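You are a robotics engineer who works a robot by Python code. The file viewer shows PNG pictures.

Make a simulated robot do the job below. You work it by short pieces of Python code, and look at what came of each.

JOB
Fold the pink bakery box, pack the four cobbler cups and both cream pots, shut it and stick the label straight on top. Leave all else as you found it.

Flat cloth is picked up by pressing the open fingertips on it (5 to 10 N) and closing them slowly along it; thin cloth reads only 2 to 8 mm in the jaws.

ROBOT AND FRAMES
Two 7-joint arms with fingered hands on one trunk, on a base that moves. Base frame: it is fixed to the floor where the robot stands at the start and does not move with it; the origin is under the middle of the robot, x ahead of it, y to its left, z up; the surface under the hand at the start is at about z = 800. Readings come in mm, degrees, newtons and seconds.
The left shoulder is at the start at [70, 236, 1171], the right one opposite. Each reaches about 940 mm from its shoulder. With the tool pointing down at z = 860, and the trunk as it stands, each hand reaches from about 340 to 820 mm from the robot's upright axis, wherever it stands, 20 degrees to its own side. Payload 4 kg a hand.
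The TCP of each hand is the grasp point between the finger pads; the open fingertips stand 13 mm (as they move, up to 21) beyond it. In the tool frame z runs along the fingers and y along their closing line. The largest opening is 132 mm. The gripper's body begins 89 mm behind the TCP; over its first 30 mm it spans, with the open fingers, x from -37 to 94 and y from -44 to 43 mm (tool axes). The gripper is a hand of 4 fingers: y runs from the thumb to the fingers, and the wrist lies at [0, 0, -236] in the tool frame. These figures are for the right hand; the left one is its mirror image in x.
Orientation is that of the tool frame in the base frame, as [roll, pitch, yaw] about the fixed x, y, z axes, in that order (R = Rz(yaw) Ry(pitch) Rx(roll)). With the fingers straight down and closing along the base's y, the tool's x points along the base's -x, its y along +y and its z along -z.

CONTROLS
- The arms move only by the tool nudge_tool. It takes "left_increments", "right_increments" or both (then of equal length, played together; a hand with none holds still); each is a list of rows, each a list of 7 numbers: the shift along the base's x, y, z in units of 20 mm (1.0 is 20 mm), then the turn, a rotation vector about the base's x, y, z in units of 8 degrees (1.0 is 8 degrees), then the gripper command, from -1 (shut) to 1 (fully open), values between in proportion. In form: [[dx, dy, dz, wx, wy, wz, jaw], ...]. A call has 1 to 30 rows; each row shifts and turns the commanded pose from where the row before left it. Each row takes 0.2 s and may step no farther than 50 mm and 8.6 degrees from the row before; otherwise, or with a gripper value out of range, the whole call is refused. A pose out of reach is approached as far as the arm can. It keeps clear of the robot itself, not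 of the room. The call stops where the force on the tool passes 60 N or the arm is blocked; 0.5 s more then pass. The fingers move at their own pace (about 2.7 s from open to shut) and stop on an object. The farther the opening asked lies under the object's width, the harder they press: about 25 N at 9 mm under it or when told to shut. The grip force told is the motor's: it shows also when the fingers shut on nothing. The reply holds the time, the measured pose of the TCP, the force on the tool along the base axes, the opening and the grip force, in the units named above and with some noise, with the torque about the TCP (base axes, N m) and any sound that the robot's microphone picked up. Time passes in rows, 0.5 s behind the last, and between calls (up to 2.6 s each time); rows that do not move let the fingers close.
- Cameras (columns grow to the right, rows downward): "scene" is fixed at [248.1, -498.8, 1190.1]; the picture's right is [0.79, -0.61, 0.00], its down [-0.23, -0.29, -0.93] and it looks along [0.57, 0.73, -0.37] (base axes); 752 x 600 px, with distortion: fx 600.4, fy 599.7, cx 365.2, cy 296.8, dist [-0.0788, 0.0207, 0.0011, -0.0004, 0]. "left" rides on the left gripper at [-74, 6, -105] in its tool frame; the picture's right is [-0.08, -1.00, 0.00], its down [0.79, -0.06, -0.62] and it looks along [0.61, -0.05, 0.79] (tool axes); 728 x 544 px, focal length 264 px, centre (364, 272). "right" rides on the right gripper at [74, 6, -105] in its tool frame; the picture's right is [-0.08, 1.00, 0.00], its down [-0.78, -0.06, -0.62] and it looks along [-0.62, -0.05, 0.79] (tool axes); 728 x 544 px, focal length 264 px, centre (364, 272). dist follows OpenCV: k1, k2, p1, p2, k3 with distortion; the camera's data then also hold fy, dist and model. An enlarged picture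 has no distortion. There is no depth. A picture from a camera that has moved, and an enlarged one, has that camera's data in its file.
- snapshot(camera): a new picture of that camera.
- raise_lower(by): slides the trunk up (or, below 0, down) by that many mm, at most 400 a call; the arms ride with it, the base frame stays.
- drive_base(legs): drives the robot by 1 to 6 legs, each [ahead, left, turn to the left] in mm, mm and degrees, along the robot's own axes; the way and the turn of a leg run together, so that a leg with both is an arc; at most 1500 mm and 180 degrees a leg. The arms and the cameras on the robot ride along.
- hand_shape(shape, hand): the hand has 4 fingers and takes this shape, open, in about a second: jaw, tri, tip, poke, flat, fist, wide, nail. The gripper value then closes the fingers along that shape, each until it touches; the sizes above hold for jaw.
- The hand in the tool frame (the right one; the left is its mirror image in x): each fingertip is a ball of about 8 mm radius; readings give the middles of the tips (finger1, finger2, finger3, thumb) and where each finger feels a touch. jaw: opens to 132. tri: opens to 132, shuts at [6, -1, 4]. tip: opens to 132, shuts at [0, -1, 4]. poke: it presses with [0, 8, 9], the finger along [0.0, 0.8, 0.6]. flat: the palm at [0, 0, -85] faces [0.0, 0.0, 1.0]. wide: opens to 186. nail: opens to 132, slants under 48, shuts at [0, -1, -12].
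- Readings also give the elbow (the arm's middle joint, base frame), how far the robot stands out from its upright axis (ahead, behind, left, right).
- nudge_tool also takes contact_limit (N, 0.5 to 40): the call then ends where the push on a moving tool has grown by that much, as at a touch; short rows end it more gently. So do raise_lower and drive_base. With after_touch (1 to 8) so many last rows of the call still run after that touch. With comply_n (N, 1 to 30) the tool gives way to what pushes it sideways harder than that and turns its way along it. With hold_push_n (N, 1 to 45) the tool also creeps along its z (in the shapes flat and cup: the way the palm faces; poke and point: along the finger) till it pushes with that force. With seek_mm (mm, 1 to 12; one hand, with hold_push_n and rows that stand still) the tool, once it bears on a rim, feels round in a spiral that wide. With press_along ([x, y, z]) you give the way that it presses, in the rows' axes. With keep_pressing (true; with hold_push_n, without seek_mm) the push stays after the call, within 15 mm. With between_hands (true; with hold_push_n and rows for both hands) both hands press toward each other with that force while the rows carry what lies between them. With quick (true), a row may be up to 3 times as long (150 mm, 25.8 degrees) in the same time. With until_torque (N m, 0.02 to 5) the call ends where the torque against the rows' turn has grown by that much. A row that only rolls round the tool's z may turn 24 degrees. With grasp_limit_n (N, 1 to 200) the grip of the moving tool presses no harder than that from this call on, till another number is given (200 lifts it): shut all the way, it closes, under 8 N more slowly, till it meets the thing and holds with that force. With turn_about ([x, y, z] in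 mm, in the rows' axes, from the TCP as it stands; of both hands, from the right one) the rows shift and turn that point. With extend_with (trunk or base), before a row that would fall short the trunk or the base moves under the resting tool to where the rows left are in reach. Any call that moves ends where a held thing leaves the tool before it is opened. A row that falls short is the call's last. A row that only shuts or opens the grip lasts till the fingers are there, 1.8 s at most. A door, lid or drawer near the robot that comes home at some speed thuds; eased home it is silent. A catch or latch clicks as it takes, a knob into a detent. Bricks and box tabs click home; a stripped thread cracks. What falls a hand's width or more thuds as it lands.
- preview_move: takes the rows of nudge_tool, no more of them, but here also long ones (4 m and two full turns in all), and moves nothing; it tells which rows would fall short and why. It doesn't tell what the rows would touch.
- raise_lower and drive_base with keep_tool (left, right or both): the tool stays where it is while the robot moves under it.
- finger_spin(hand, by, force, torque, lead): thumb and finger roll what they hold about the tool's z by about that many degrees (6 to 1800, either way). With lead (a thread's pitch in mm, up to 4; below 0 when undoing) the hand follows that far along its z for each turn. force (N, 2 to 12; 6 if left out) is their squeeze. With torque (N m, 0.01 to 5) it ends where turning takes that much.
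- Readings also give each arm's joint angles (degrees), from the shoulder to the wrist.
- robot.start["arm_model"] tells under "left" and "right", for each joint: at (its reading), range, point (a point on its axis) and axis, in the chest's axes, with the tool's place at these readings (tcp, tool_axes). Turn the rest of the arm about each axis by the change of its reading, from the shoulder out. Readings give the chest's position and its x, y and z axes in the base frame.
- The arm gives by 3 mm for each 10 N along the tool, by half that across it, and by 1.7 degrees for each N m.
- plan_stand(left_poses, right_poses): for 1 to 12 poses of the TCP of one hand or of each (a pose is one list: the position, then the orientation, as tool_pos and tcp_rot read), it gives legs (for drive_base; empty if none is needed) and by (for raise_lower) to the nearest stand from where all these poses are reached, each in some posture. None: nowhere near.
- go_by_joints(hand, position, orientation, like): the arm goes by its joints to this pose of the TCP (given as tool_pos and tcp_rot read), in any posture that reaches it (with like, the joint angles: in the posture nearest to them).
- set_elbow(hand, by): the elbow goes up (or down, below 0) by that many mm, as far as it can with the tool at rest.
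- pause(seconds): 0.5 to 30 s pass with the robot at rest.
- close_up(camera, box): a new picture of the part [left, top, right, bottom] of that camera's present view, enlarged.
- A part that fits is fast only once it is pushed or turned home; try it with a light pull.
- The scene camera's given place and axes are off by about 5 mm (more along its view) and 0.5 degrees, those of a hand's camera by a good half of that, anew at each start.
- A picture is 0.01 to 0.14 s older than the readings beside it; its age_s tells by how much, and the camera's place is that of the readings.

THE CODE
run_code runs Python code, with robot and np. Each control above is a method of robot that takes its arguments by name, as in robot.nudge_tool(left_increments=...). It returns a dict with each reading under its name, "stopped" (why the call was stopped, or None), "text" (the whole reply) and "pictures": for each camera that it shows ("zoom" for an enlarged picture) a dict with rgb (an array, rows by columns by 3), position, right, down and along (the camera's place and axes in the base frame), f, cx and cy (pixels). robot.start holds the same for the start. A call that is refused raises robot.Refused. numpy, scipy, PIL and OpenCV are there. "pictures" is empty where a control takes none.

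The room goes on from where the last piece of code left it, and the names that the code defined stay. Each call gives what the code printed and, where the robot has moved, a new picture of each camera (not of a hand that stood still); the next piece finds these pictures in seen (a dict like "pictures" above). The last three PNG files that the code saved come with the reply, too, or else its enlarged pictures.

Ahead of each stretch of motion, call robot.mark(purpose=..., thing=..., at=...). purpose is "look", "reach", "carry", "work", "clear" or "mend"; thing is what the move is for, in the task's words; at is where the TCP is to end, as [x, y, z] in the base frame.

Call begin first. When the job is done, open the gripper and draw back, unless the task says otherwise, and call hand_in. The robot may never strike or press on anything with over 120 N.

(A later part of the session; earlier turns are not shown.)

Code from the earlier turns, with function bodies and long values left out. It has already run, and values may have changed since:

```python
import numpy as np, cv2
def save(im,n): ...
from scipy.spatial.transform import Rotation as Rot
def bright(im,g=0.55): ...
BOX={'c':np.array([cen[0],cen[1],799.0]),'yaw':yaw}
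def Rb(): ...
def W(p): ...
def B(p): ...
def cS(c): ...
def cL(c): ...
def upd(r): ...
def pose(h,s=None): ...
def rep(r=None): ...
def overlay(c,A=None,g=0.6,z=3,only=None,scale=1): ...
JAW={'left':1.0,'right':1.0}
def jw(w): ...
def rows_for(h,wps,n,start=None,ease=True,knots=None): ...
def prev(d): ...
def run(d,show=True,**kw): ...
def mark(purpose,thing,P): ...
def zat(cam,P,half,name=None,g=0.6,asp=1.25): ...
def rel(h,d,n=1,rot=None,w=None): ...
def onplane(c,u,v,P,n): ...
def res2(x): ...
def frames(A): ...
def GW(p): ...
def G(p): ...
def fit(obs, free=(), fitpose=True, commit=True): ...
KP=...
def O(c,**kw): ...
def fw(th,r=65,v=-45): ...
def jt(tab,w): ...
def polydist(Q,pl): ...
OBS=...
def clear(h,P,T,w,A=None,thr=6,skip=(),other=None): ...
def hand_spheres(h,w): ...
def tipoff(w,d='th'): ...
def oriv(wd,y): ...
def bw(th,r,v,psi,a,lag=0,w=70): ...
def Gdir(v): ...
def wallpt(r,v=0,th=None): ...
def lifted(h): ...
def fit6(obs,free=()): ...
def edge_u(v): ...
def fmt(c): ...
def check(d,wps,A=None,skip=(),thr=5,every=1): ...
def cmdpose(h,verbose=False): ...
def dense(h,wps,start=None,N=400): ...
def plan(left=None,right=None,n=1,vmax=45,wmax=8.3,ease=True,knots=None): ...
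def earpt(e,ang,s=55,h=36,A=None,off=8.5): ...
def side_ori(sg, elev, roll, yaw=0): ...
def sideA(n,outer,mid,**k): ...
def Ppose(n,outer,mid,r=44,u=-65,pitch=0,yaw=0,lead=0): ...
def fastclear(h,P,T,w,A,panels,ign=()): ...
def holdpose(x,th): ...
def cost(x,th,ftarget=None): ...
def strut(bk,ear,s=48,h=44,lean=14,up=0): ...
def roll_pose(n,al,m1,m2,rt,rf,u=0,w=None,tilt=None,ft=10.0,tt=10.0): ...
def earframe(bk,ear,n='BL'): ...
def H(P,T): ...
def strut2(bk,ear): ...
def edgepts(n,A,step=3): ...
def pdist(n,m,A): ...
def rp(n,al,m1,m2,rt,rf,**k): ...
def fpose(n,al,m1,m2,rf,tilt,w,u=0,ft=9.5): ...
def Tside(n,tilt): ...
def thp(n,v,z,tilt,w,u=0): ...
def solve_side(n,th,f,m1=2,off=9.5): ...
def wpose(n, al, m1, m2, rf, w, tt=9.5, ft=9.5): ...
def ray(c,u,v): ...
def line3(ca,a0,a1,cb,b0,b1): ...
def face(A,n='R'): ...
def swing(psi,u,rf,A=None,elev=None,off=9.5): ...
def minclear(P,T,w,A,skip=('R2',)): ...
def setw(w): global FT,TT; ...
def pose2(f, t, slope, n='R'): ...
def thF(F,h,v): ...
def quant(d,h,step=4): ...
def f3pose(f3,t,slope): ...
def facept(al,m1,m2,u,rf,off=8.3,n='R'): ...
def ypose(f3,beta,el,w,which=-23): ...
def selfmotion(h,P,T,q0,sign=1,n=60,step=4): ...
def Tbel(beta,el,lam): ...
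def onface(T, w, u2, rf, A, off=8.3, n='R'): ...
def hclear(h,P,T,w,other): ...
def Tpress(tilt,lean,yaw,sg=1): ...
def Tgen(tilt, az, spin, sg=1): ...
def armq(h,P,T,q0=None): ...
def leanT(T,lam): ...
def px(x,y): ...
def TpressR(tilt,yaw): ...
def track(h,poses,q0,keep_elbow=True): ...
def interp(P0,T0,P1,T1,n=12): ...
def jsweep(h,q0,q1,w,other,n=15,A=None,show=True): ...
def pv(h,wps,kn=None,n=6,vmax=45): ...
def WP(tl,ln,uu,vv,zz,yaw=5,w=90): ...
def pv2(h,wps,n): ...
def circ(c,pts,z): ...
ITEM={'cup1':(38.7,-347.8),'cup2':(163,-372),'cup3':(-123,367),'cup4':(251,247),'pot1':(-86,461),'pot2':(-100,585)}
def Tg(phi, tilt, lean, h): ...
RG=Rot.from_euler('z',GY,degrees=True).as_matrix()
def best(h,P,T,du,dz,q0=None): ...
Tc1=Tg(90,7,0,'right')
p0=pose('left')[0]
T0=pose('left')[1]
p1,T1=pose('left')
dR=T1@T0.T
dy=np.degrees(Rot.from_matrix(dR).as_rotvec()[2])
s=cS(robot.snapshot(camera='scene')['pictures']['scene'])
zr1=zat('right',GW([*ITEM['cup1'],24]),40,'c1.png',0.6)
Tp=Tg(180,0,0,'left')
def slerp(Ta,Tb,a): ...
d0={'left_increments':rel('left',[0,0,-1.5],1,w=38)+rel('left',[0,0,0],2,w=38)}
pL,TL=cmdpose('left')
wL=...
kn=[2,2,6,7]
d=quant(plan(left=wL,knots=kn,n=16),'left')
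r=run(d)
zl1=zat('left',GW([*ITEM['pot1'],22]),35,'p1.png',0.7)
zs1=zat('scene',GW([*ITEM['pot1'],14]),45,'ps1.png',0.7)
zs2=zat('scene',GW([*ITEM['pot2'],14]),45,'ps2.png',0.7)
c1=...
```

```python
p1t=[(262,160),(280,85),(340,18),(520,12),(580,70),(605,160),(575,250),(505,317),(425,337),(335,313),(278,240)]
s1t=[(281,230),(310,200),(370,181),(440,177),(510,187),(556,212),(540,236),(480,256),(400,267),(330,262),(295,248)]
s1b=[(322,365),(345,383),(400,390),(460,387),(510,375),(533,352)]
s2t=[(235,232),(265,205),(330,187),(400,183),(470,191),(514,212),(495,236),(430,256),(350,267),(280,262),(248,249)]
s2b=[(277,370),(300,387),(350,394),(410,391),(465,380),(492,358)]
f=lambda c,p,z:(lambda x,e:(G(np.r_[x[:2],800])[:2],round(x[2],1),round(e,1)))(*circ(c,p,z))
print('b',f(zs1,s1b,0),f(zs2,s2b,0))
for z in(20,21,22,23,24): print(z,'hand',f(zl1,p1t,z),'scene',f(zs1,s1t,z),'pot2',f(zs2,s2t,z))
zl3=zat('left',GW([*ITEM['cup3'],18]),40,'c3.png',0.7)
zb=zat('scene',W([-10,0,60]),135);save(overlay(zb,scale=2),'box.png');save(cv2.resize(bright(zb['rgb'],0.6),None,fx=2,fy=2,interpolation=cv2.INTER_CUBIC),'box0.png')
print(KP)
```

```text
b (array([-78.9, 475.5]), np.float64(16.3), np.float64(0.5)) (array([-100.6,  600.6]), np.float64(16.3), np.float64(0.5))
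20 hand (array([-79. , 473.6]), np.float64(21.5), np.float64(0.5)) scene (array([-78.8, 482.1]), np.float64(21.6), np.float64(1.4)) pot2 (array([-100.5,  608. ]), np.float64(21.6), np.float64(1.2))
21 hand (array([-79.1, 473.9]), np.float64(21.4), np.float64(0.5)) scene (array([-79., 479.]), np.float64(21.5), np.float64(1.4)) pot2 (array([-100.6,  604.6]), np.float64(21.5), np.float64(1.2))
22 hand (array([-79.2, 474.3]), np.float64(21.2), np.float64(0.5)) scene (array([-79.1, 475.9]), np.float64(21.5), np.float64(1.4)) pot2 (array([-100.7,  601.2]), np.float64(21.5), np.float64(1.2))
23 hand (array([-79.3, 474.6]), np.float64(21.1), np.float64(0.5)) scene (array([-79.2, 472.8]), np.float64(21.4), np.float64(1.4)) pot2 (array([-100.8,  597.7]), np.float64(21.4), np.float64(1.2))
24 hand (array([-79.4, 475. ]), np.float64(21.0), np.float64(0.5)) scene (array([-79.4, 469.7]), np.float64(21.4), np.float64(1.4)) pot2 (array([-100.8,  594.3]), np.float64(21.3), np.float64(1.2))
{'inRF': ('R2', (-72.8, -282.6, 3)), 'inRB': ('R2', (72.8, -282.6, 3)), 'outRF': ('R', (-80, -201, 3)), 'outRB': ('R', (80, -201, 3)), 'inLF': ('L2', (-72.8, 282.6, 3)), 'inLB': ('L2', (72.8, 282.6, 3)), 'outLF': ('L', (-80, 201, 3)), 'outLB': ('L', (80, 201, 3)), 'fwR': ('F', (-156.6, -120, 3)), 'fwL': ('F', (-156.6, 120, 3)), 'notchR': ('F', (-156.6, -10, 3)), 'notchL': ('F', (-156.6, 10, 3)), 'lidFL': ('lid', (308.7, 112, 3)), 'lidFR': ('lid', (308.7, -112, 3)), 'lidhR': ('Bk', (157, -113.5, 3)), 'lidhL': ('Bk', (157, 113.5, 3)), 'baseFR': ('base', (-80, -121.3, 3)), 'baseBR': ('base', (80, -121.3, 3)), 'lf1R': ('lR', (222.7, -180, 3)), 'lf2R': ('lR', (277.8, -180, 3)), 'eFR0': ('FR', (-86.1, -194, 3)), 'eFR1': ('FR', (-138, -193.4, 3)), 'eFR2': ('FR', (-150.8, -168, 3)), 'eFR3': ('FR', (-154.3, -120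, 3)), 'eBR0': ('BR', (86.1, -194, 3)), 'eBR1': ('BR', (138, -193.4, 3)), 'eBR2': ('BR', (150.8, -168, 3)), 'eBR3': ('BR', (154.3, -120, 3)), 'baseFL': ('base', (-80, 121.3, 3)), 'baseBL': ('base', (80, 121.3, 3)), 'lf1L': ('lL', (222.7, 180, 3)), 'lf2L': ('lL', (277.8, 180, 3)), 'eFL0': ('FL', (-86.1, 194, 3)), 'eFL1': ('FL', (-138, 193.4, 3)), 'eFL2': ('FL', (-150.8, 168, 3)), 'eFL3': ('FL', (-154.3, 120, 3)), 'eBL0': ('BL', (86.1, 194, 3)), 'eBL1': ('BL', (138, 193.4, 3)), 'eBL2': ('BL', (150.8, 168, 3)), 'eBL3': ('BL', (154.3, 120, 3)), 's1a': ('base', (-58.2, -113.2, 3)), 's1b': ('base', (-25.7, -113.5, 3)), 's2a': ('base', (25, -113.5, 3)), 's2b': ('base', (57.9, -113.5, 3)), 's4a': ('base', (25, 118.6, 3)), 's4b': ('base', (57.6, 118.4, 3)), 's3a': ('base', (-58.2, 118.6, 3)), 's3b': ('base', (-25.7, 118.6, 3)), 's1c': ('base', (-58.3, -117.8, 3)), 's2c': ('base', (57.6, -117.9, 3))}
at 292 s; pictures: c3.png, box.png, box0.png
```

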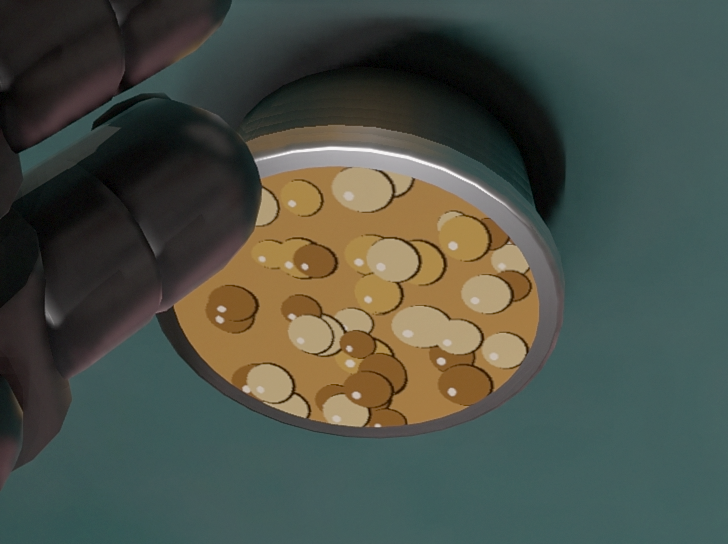

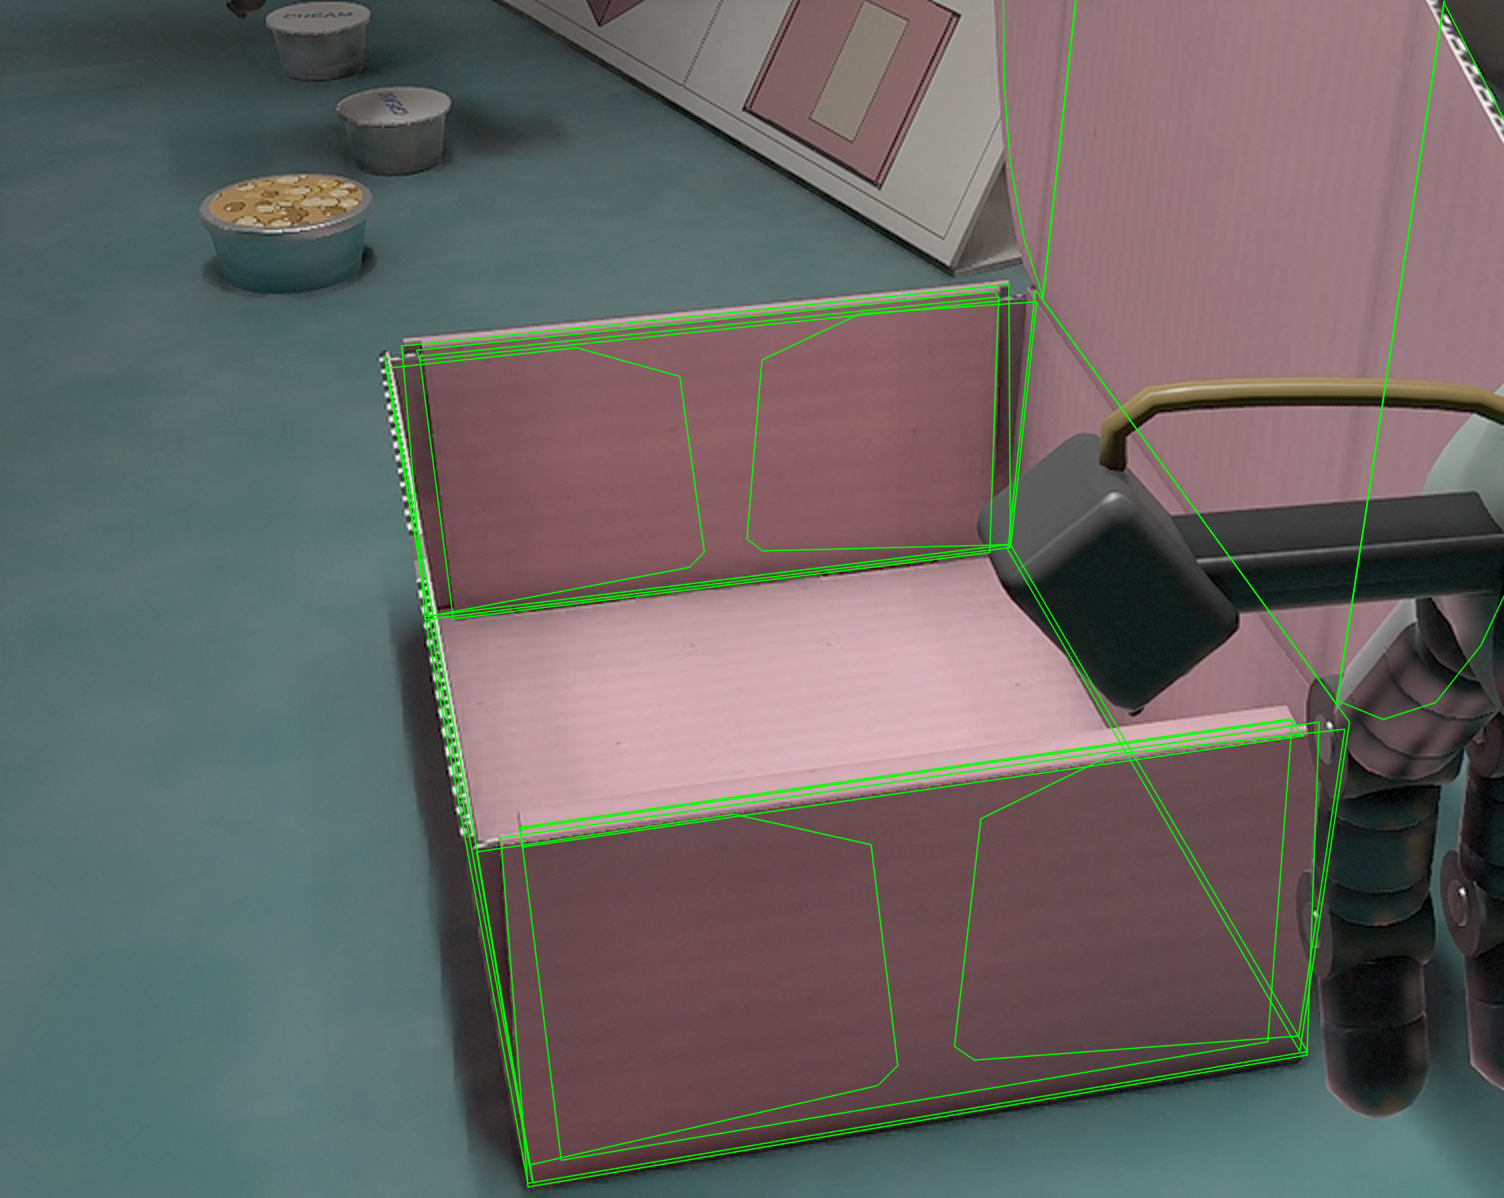

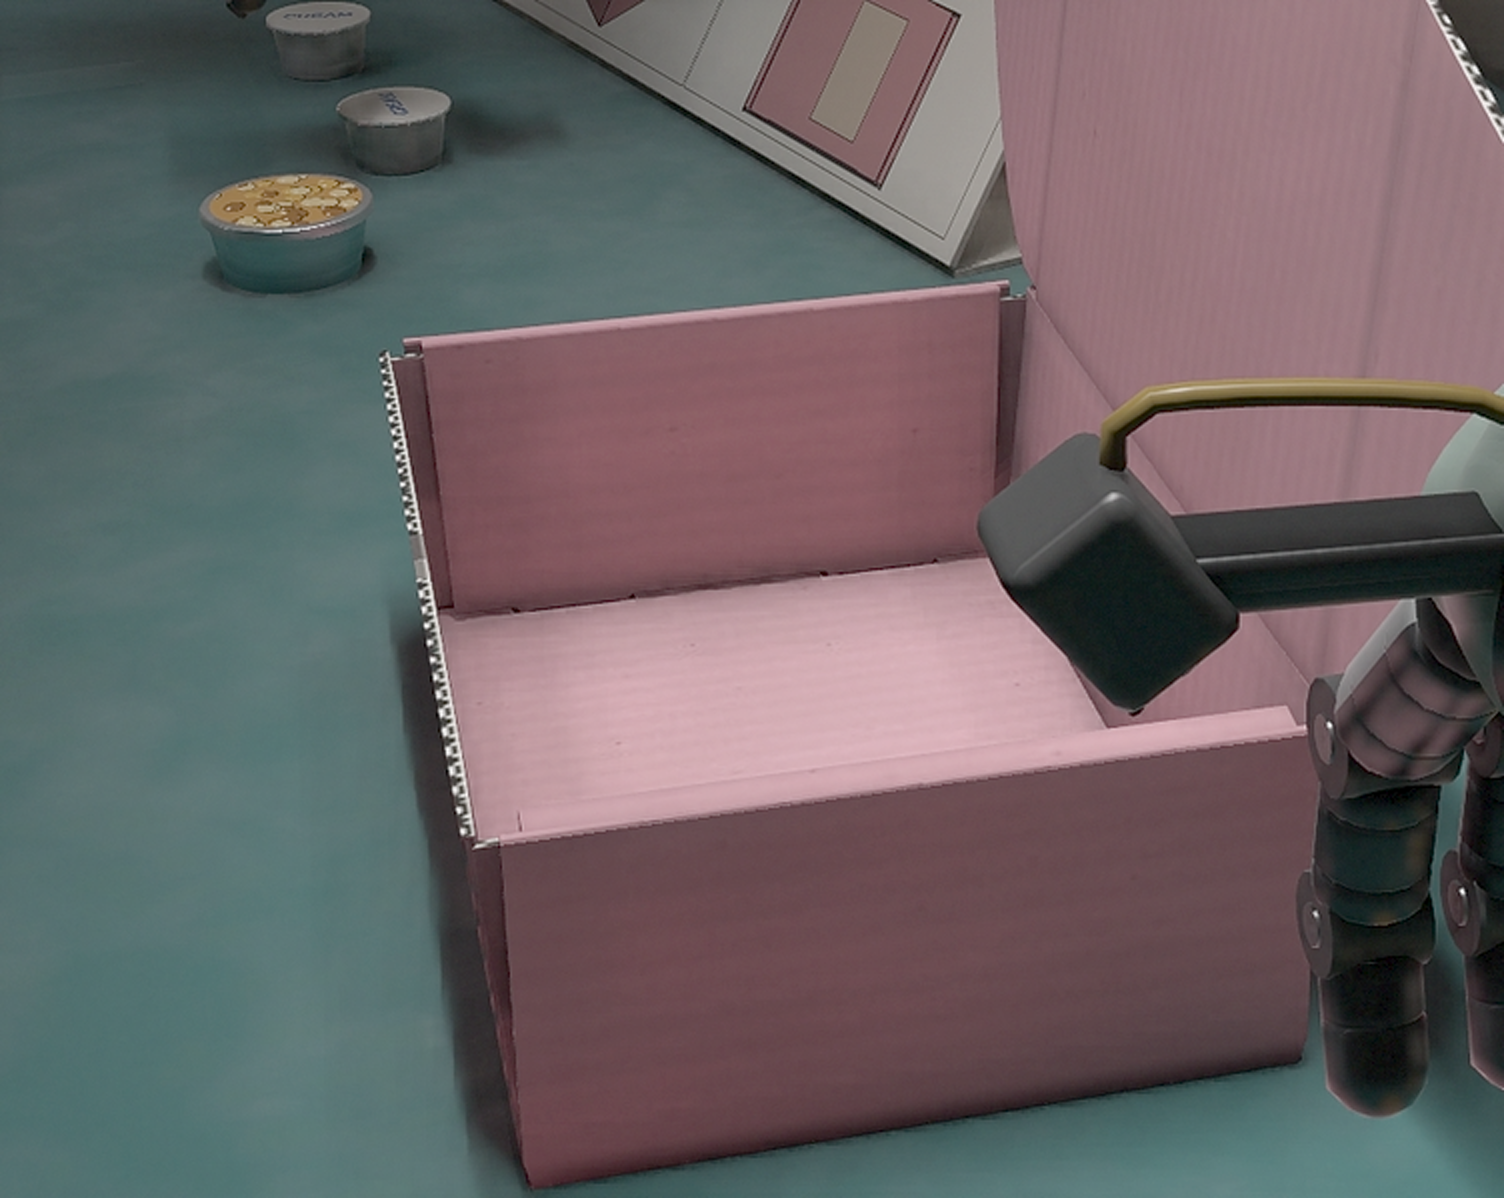

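```python
c3=[(262,160),(330,147),(400,153),(470,180),(530,230),(560,300),(545,365),(490,418),(390,437),(300,424),(220,385),(170,335)]
print(f(zl3,c3,24))
ITEM.update({'pot1':(-79.2,474.5),'pot2':(-100.7,600),'cup1':(38.6,-349)})
ITEM['cup3']=tuple(f(zl3,c3,24)[0])
for k,v in ITEM.items(): OBS[k]=(GW([v[0],v[1],0]),29 if 'cup' in k else 21.5,24.3 if 'cup' in k else 22)
def tcp_for(Pmid,T): return np.array(Pmid)-T@np.array([0,-1,4.5])
def hold(h,w,n): return [[0.,0.,0.,0.,0.,0.,float(jw(w))] for _ in range(n)]
Pg=tcp_for(GW([*ITEM['pot1'],12.5]),Tp)
wL=[(Pg+[0,0,25],Tp,58),(Pg,Tp,54)];kn=[3,3]
d=quant(plan(left=wL,knots=kn,n=6),'left');prev(d)
mark('reach','cream pot',Pg)
r=run(d)
print('err',G(pose('left')[0])-G(Pg))
zl=zat('left',GW([*ITEM['pot1'],18]),55,'p1.png',0.7)
```

```text
(array([-123.1,  367.2]), np.float64(29.1), np.float64(0.9))
6 rows: every row is in reach
left fingertips at the last pose, as now bent (base frame): [[692.0, 561.0, 812.0], [683.0, 540.0, 812.0], [675.0, 519.0, 812.0], [760.0, 508.0, 814.0]]
t 294.4 stopped: None
left B [-60.8 497.9  16.7] z [-0.0, -0.0, -1.0] y [-1.0, 0.01, 0.0] F [-0.4 -0.3  0. ] w 54.8 g 0.1 q [92, 70, -124, 89, -58, 2, -72]
right B [  57.9 -319.4  111.7] z [0.0, 0.12, -0.99] y [0.0, 0.99, 0.12] F [0.3 0.3 0.8] w 83.0 g 0.0 q [93, 48, -108, 86, -70, 8, 39]
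err [-0.2 -1.2 -0.3]
at 294 s; pictures: scene, left, p1.png
```

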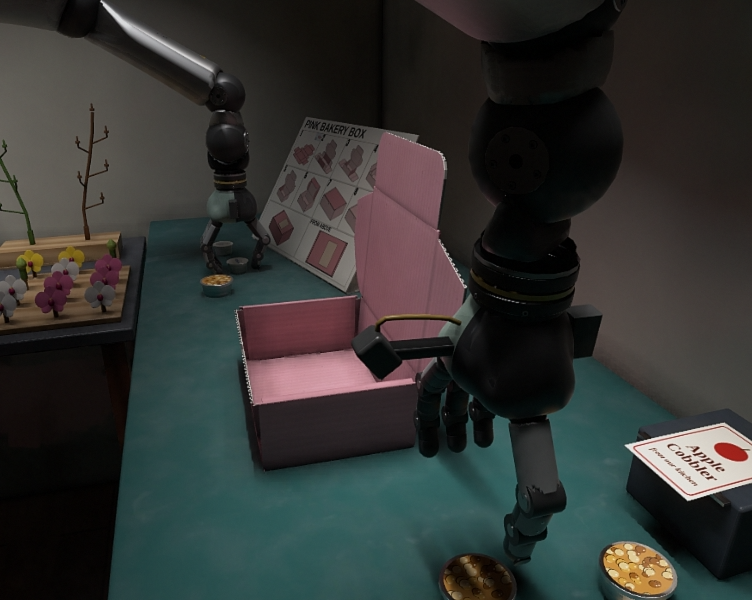

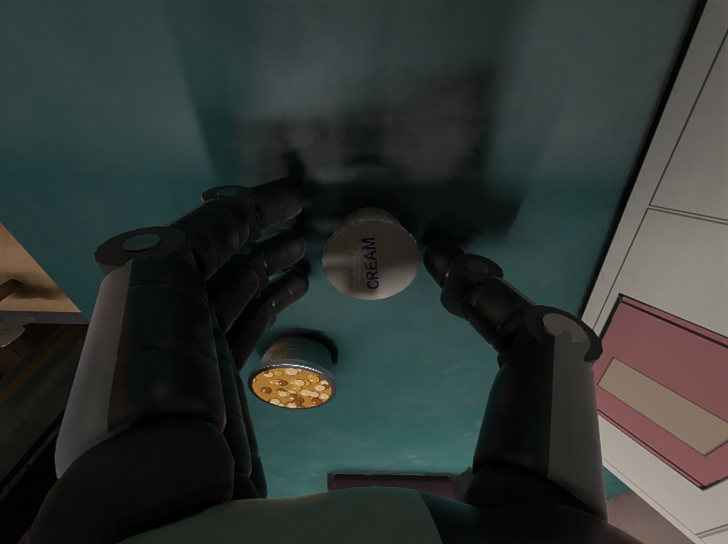

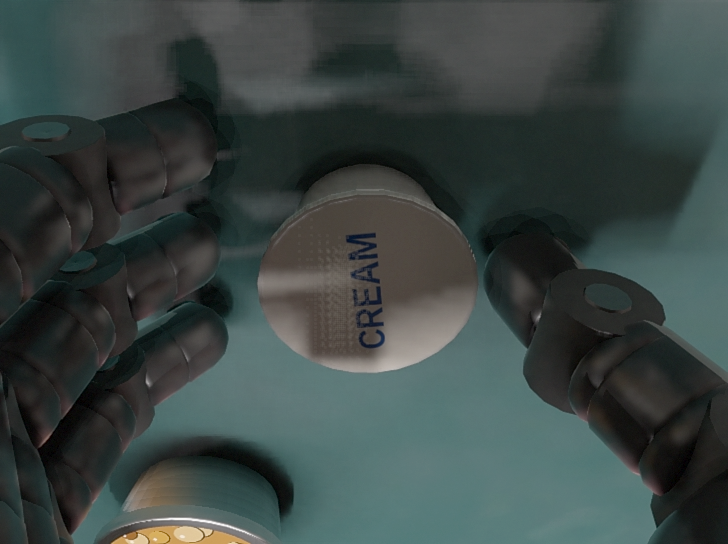

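```python
pt=[(259,283),(275,235),(315,203),(367,192),(420,203),(460,235),(476,283),(460,330),(420,361),(367,373),(312,360),(273,328)]
x,e=circ(zl,pt,22);p,T=pose('left');print('pot in tool',T.T@(np.r_[x[:2],812.5]-p),x[2],e)
r=run({'left_increments':hold('left',31,4)},grasp_limit_n=6)
print(r['left_fingertips'])
```

```text
pot in tool [ 0.7 -1.7  4.2] 21.778688475237523 0.4086427405571307
t 296.5 stopped: None
left B [-60.8 498.   16.6] z [-0.0, -0.0, -1.0] y [-1.0, 0.01, 0.0] F [ 0.5  0.1 -0.3] w 33.8 g 5.9 q [92, 70, -124, 89, -58, 2, -72]
right B [  57.9 -319.5  111.8] z [0.0, 0.12, -0.99] y [0.0, 0.99, 0.12] F [ 0.3 -0.1  0.8] w 83.0 g 0.0 q [93, 48, -108, 86, -70, 8, 39]
    left_touch: [-, [0.6, 20.8, 3.8], -, [0.6, -16.2, 1.7]]
[[-23.0, 21.8, 3.9], [-0.4, 27.1, 4.6], [23.7, 21.9, 4.4], [-0.3, -24.9, 2.6]]
at 297 s; pictures: scene, left
```

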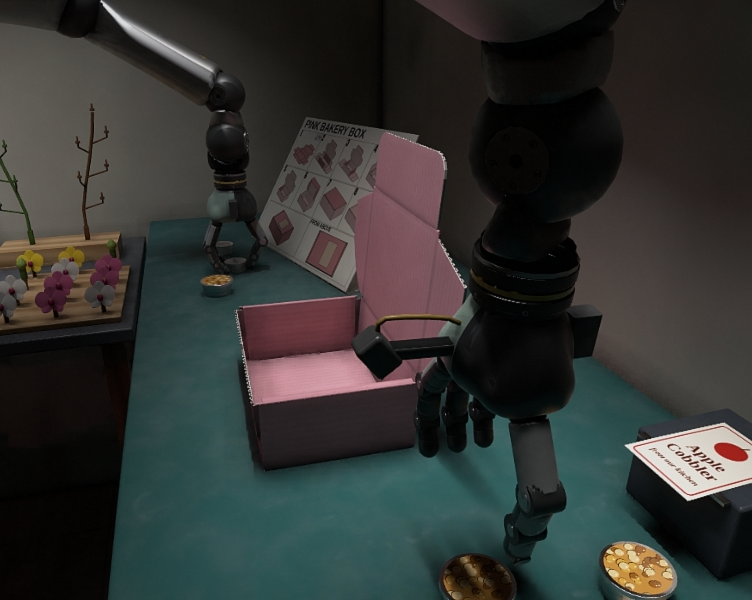

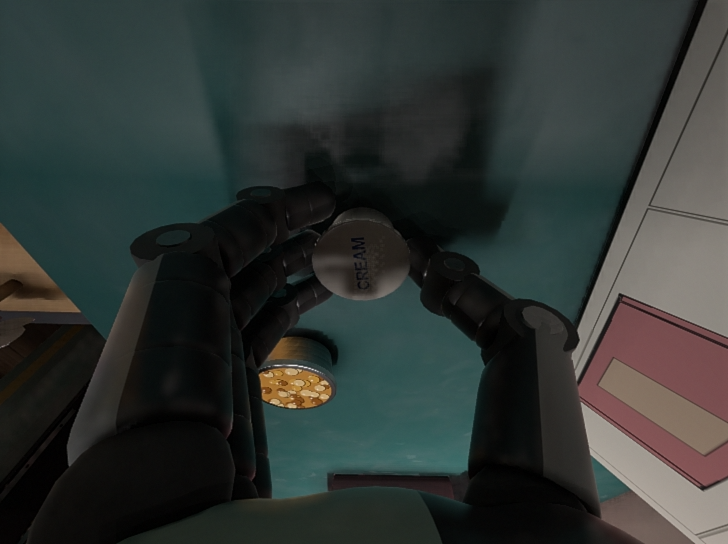

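```python
def Tb(phi,tilt,lean,h): return Rb()@RG.T@Tg(phi,tilt,lean,h)
def fixjaw(d,h):
    for r_ in d[h+'_increments']: r_[6]=float(JAW[h])
    return d
pL,TL=cmdpose('left');off=np.array([0.6,2.3,4.2])
T1=Tb(180,0,0,'left');Pp=W([1.5,-22.3,3+12.5+0.3])-T1@off
wL=[(pL+Gdir([3,-8,45]),TL,31),(W([-25,260,118]),T1,31),(W([-4,60,120]),T1,31),(Pp+Rb()@[-1,4,60],T1,31),(Pp+[0,0,10],T1,31),(Pp,T1,31)]
kn=[2,6,5,3,2.5,1.5]
d=fixjaw(plan(left=wL,knots=kn,n=20),'left');prev(d)
check(d,{'left':wL,'knots':kn},thr=8,skip=('pot1','base','table'))
print([B(p).round().tolist() for p,_ in rows_for('left',wL,len(d['left_increments']),knots=kn)[1]])
```

```text
24 rows: every row is in reach
left fingertips at the last pose, as now bent (base frame): [[573.0, 48.0, 816.0], [560.0, 28.0, 815.0], [556.0, 5.0, 816.0], [608.0, 9.0, 817.0]]
22 {'left': {'table': (7.7, 'f1tip')}}
23 {'left': {'table': (6.6, 'f1tip')}}
[[-61.0, 498.0, 26.0], [-60.0, 496.0, 44.0], [-58.0, 491.0, 61.0], [-55.0, 478.0, 74.0], [-51.0, 452.0, 86.0], [-46.0, 416.0, 96.0], [-40.0, 374.0, 105.0], [-34.0, 331.0, 112.0], [-29.0, 289.0, 117.0], [-24.0, 252.0, 118.0], [-20.0, 215.0, 119.0], [-16.0, 176.0, 119.0], [-12.0, 138.0, 120.0], [-8.0, 102.0, 120.0], [-5.0, 70.0, 120.0], [-2.0, 41.0, 118.0], [0.0, 12.0, 107.0], [2.0, -11.0, 91.0], [3.0, -18.0, 76.0], [3.0, -20.0, 56.0], [4.0, -22.0, 36.0], [4.0, -22.0, 26.0], [4.0, -22.0, 21.0], [4.0, -22.0, 20.0]]
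at 297 s; pictures: scene
```

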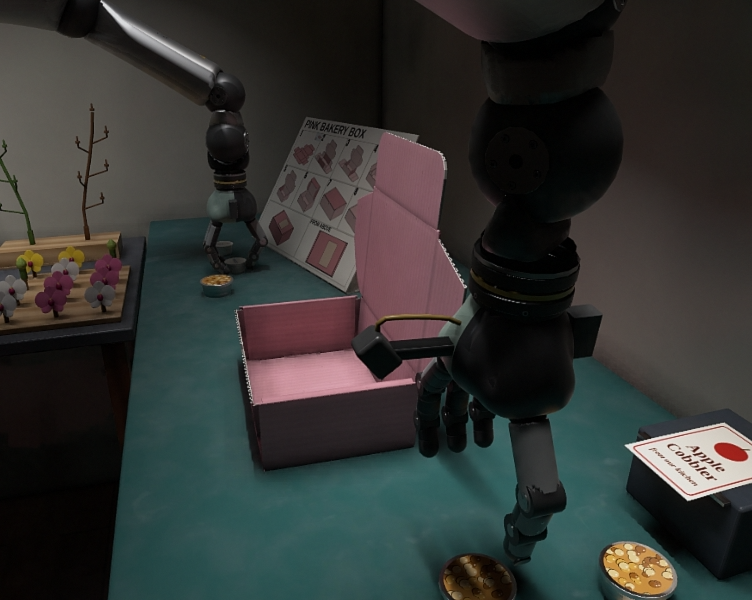

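```python
mark('carry','cream pot into the box',Pp)
r=run(d)
print('err',B(pose('left')[0])-B(Pp),r['left_fingertips'])
c=cL(robot.snapshot(camera='left')['pictures']['left']);save(overlay(c,scale=2,only=['base','R2','F','Bk','R']),'l.png')
```

```text
t 302.3 stopped: None
left B [  2.7 -21.4  21. ] z [0.0, 0.0, -1.0] y [-1.0, -0.01, -0.0] F [0.2 0.4 0. ] w 32.8 g 3.9 q [87, 3, -117, 79, -63, 2, -13]
right B [  57.8 -320.8  109.4] z [-0.0, 0.12, -0.99] y [0.0, 0.99, 0.12] F [ 0.3 -0.2  0.1] w 83.0 g 0.1 q [93, 48, -108, 86, -70, 8, 39]
    left_touch: [-, [0.2, 20.4, 4.6], -, [-0.9, -18.3, 2.0]]
err [-1.1  0.3  1. ] [[-22.8, 21.1, 4.0], [0.3, 25.8, 4.8], [22.8, 22.0, 3.8], [-0.3, -24.9, 2.6]]
at 302 s; pictures: scene, left, l.png
```

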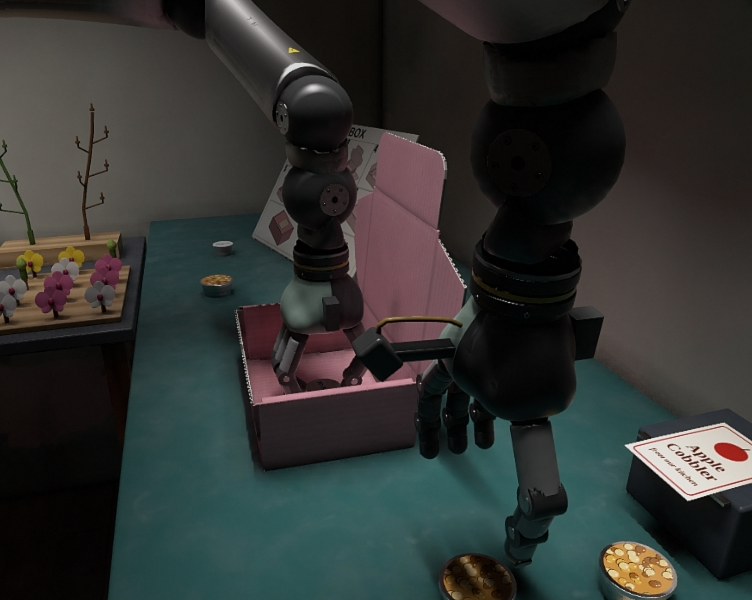

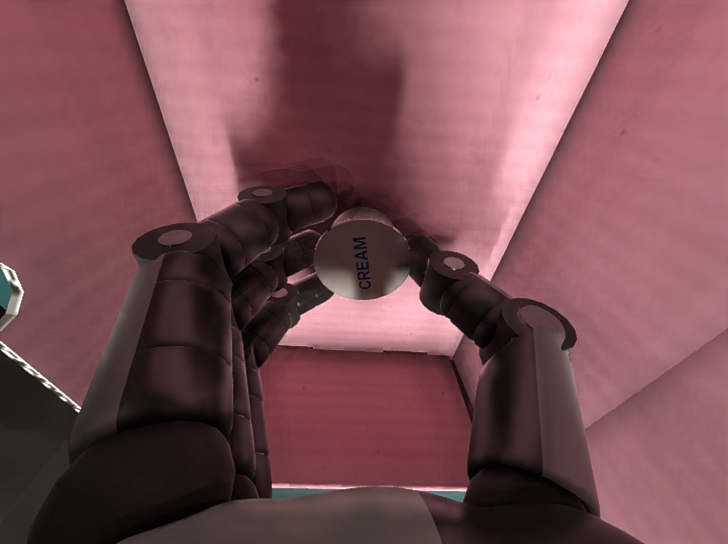

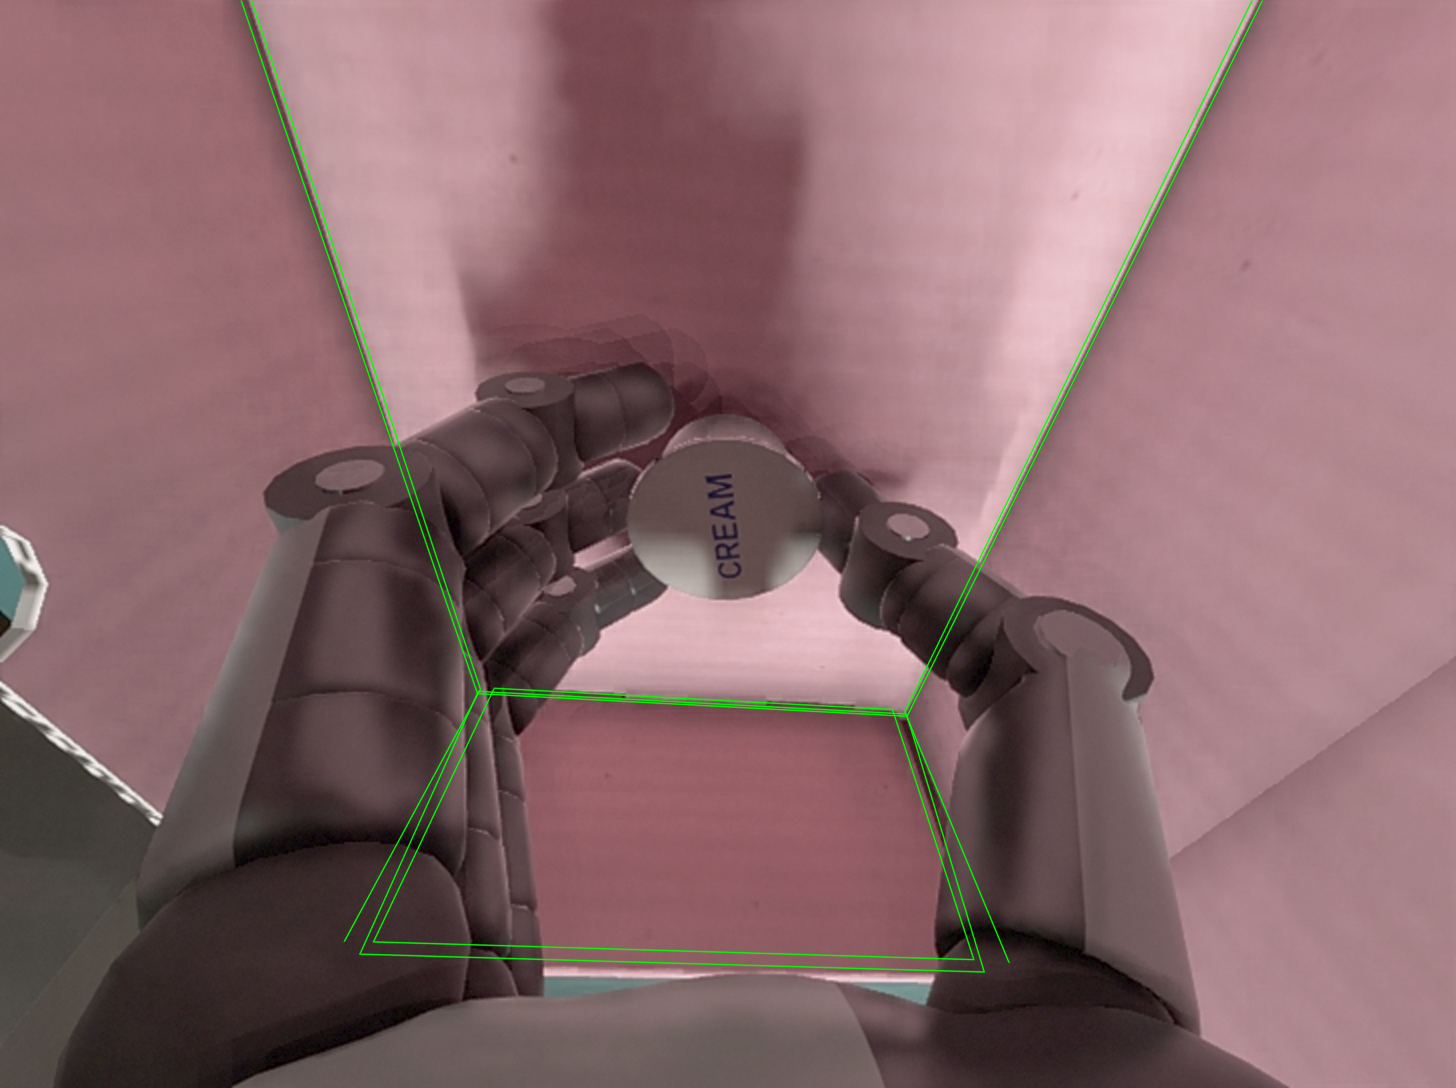

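```python
mark('clear','cream pot',Pp+[0,0,100])
r=run({'left_increments':rel('left',[0.8,-0.5,-1.4],1)+hold('left',54,1)})
c=cL(robot.snapshot(camera='left')['pictures']['left'])
ITEM['pot2']=(-100.7,599.3)
pL,TL=cmdpose('left');pR,TR=cmdpose('right')
Tp2=Tg(180,0,0,'left');Pg=tcp_for(GW([*ITEM['pot2'],12.5]),Tp2)
Pc=tcp_for(GW([ITEM['cup1'][0],ITEM['cup1'][1]+1.5,14.3]),Tc1)
wL=[(pL+[0,0,45],TL,56),(pL+Rb()@[-3,45,92],TL,60),(W([-25,200,118]),TL,60),(GW([-85,480,90]),Tp2,60),(Pg+Gdir([0,-5,38]),Tp2,60),(Pg,Tp2,56)]
wR=[(pR,TR,84),(pR,TR,84),(pR,TR,84),(Pc+[0,0,65],Tc1,78),(Pc+[0,0,25],Tc1,74),(Pc,Tc1,72)]
kn=[2,2,4,7,4,2.5]
d=quant(quant(plan(left=wL,right=wR,knots=kn,n=20),'left'),'right');prev(d)
OBS['pot1']=(W([1.5,-22.3,3]),21.5,22)
check(d,{'left':wL,'right':wR,'knots':kn},thr=3,skip=('base','table'))
print([B(p).round().tolist() for p,_ in rows_for('left',wL,len(d['left_increments']),knots=kn)[1]])
```

```text
t 304.0 stopped: None
left B [  4.8 -20.8  17.8] z [0.0, 0.0, -1.0] y [-1.0, -0.01, -0.0] F [ 0.2 -0.5 -0.1] w 52.9 g 0.0 q [87, 3, -117, 79, -63, 2, -13]
right B [  57.9 -320.9  109.3] z [-0.0, 0.12, -0.99] y [0.0, 0.99, 0.12] F [-0.   0.1 -0.8] w 83.0 g 0.0 q [93, 48, -108, 86, -70, 8, 39]
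26 rows: every row is in reach
left fingertips at the last pose, as now bent (base frame): [[726.0, 683.0, 812.0], [717.0, 662.0, 811.0], [708.0, 640.0, 811.0], [782.0, 635.0, 812.0]]
right fingertips at the last pose, as now bent (base frame): [[517.0, -226.0, 820.0], [539.0, -234.0, 820.0], [560.0, -243.0, 820.0], [501.0, -327.0, 808.0]]
0 {'left': {'pot1': (1.8, 'f2tip')}}
25 {'right': {'table': (1.0, 'thtip')}}
[[5.0, -22.0, 27.0], [5.0, -22.0, 43.0], [5.0, -22.0, 63.0], [4.0, -12.0, 88.0], [3.0, 14.0, 109.0], [-0.0, 42.0, 113.0], [-6.0, 79.0, 115.0], [-12.0, 121.0, 117.0], [-19.0, 164.0, 118.0], [-26.0, 205.0, 118.0], [-31.0, 244.0, 117.0], [-37.0, 285.0, 115.0], [-42.0, 326.0, 112.0], [-47.0, 367.0, 108.0], [-52.0, 407.0, 104.0], [-57.0, 444.0, 99.0], [-62.0, 479.0, 94.0], [-66.0, 510.0, 89.0], [-71.0, 542.0, 83.0], [-76.0, 574.0, 76.0], [-80.0, 601.0, 68.0], [-82.0, 617.0, 59.0], [-82.0, 621.0, 48.0], [-82.0, 623.0, 35.0], [-82.0, 624.0, 23.0], [-82.0, 624.0, 17.0]]
at 304 s; pictures: scene, left
```

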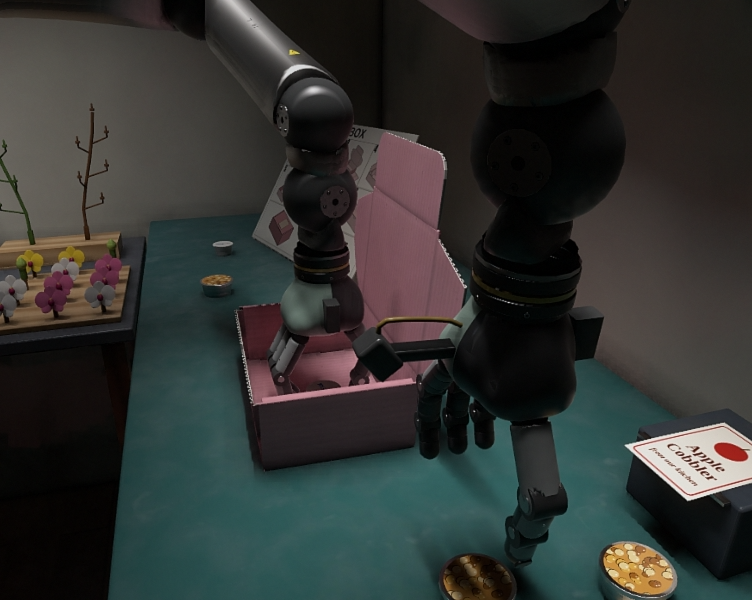

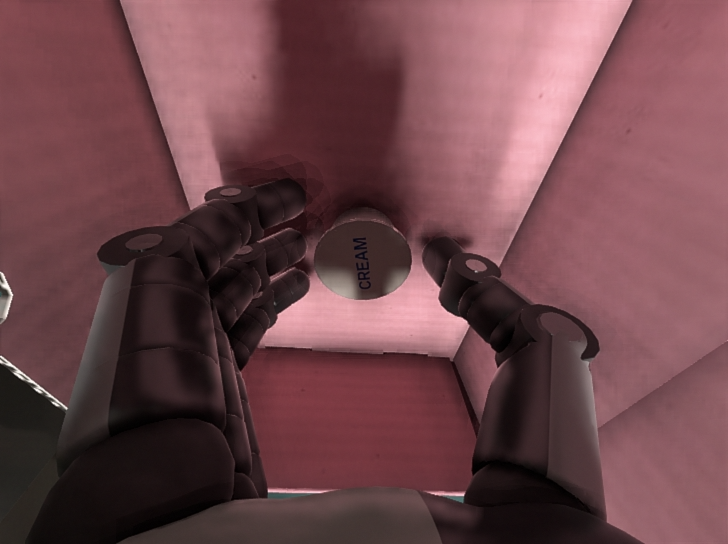

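```python
for r_ in d['left_increments'][:21]: r_[6]=float(jw(60))
mark('reach','second cream pot and first cobbler cup',Pg)
r=run(d)
print('errL',G(pose('left')[0])-G(Pg),'errR',G(pose('right')[0])-G(Pc))
zl=zat('left',GW([*ITEM['pot2'],18]),55,'p1.png',0.6);zr=zat('right',GW([*ITEM['cup1'],18]),55,'c1.png',0.6)
zs=zat('scene',W([0,-20,20]),70,'in.png',0.7)
```

```text
t 310.4 stopped: None
left B [-81.9 624.2  16.5] z [0.0, 0.0, -1.0] y [-1.0, -0.01, -0.0] F [ 0.   0.2 -0.3] w 55.5 g 0.1 q [88, 74, -122, 70, -57, 10, -90]
right B [  57.7 -320.8   19.4] z [-0.0, 0.12, -0.99] y [0.0, 0.99, 0.12] F [-0.8  0.6  1.9] w 70.8 g 0.0 q [83, 45, -109, 78, -61, 6, 35]
    right_touch: [-, -, -, [-0.2, -50.4, 14.2]]
errL [-0.   0.2 -0.5] errR [0.9 1.9 0.5]
at 310 s; pictures: scene, right, left, p1.png, c1.png, in.png
```

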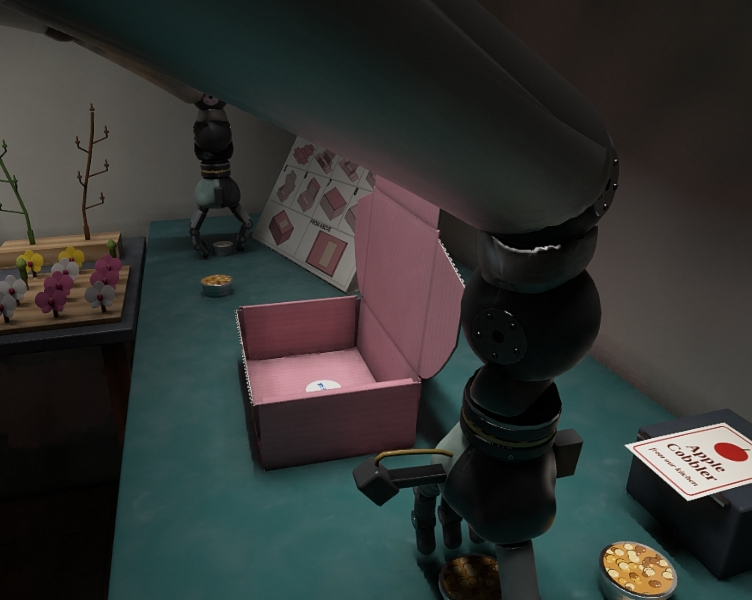

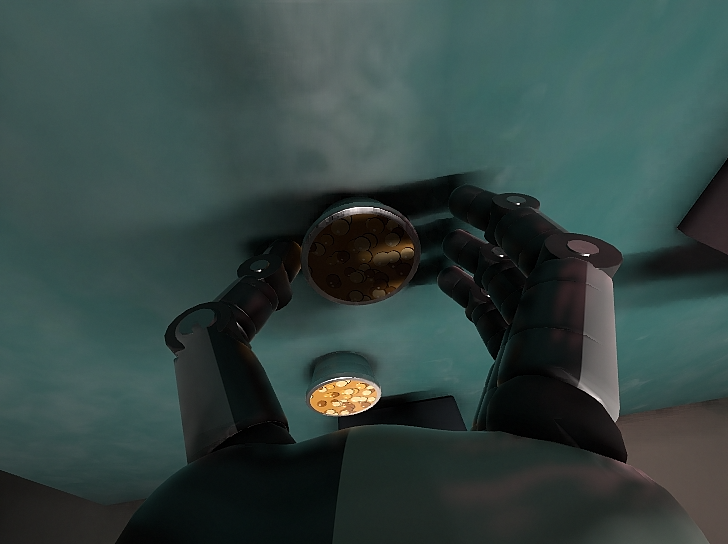

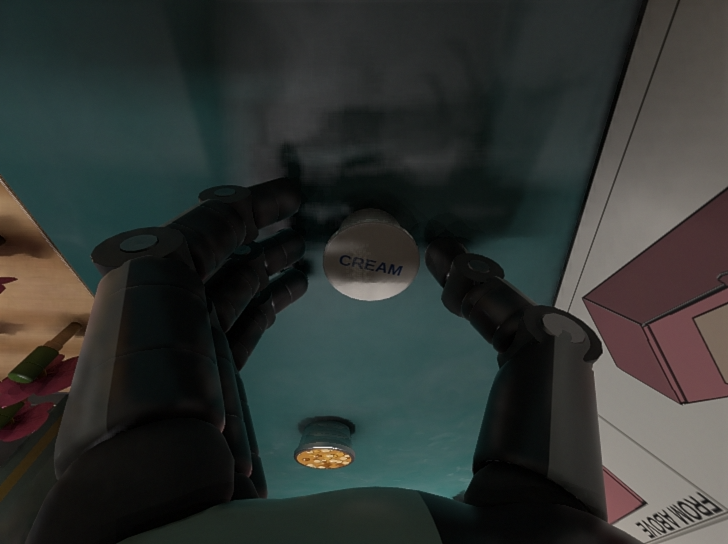

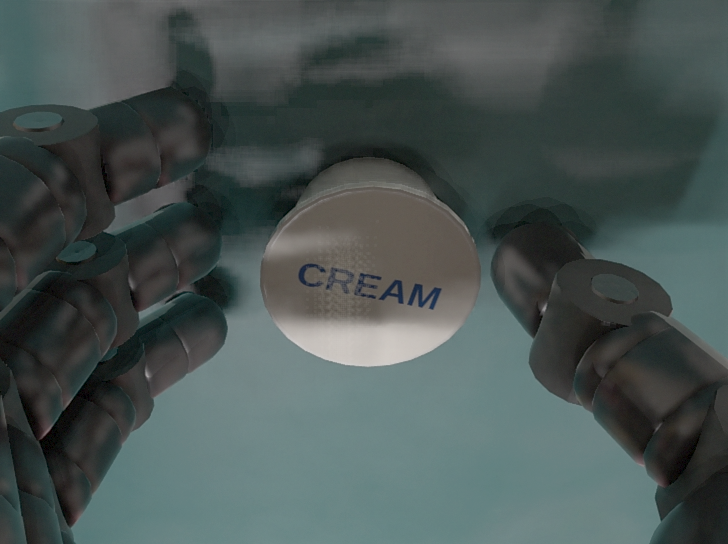

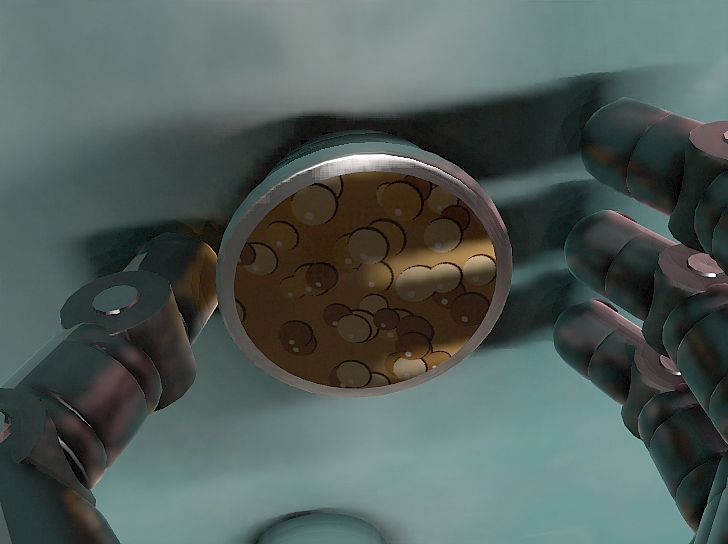

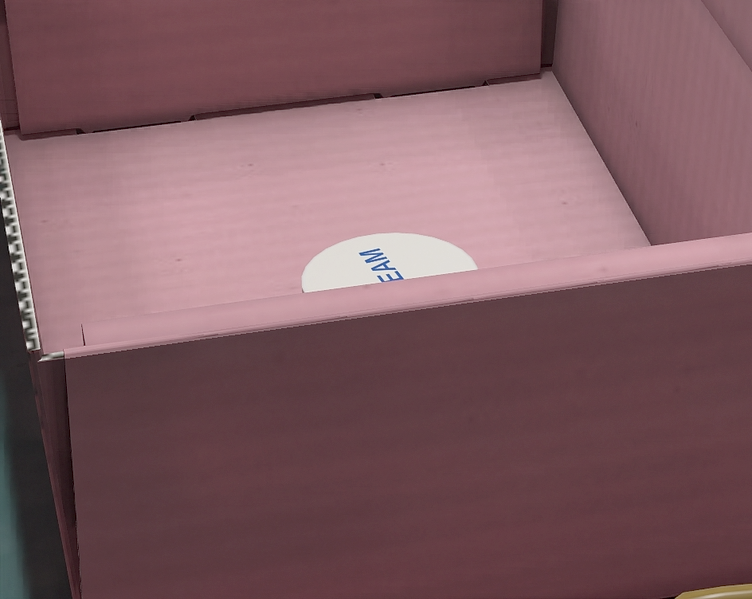

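```python
x,e=circ(zs,[(302,285),(310,262),(345,240),(392,233),(440,240),(470,257),(477,268)],25);print('pot1 in box',B(np.r_[x[:2],825]),x[2],e)
POT1=B(np.r_[x[:2],825])
x,e=circ(zl,[(261,277),(277,230),(317,198),(369,187),(422,197),(463,230),(480,277),(463,323),(422,354),(369,366),(315,353),(276,321)],22);p,T=pose('left');print('pot2 in tool',T.T@(np.r_[x[:2],812.5]-p),x[2])
x,e=circ(zr,[(219,275),(238,213),(290,170),(362,153),(440,168),(493,210),(511,268),(490,332),(430,382),(360,397),(290,383),(238,338)],24.3);p,T=pose('right');print('cup1 in tool',T.T@(np.r_[x[:2],814]-p),x[2],G(np.r_[x[:2],800]))
d={'left_increments':hold('left',31,4),'right_increments':rel('right',[0,-2.5,1.2],1,w=66)+hold('right',30,3)}
r=run(d,grasp_limit_n=6);print(r['left_fingertips'],r['right_fingertips'])
```

```text
pot1 in box [  3.  -17.8  25. ] 20.73190607430139 0.2794290441939715
pot2 in tool [ 0.4 -1.9  4. ] 21.521703047969584
cup1 in tool [ 1.2 -4.6  4.9] 28.46085676319538 [  38.4 -349.2    0. ]
t 313.5 stopped: None
left B [-81.6 624.   16.5] z [0.0, 0.0, -1.0] y [-1.0, -0.01, -0.0] F [ 0.7 -0.2  0.4] w 31.2 g 4.2 q [88, 74, -122, 70, -57, 10, -90]
right B [  56.2 -324.7   18.4] z [-0.0, 0.13, -0.99] y [0.0, 0.99, 0.13] F [ 0.   0.2 -0.5] w 47.2 g 5.9 q [83, 45, -109, 78, -61, 6, 34]
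    left_touch: [-, [0.5, 20.1, 4.3], -, [0.9, -17.9, 2.5]]
    right_touch: [-, [-0.9, 29.8, 3.1], -, [-0.5, -25.6, 3.0]]
[[-22.7, 22.7, 4.7], [-0.4, 25.1, 6.3], [22.7, 21.9, 5.3], [-0.9, -26.2, 4.1]] [[22.9, 29.0, 5.2], [-0.2, 36.5, 5.2], [-23.5, 29.3, 4.8], [0.5, -32.0, 2.5]]
at 313 s; pictures: scene, right, left
```

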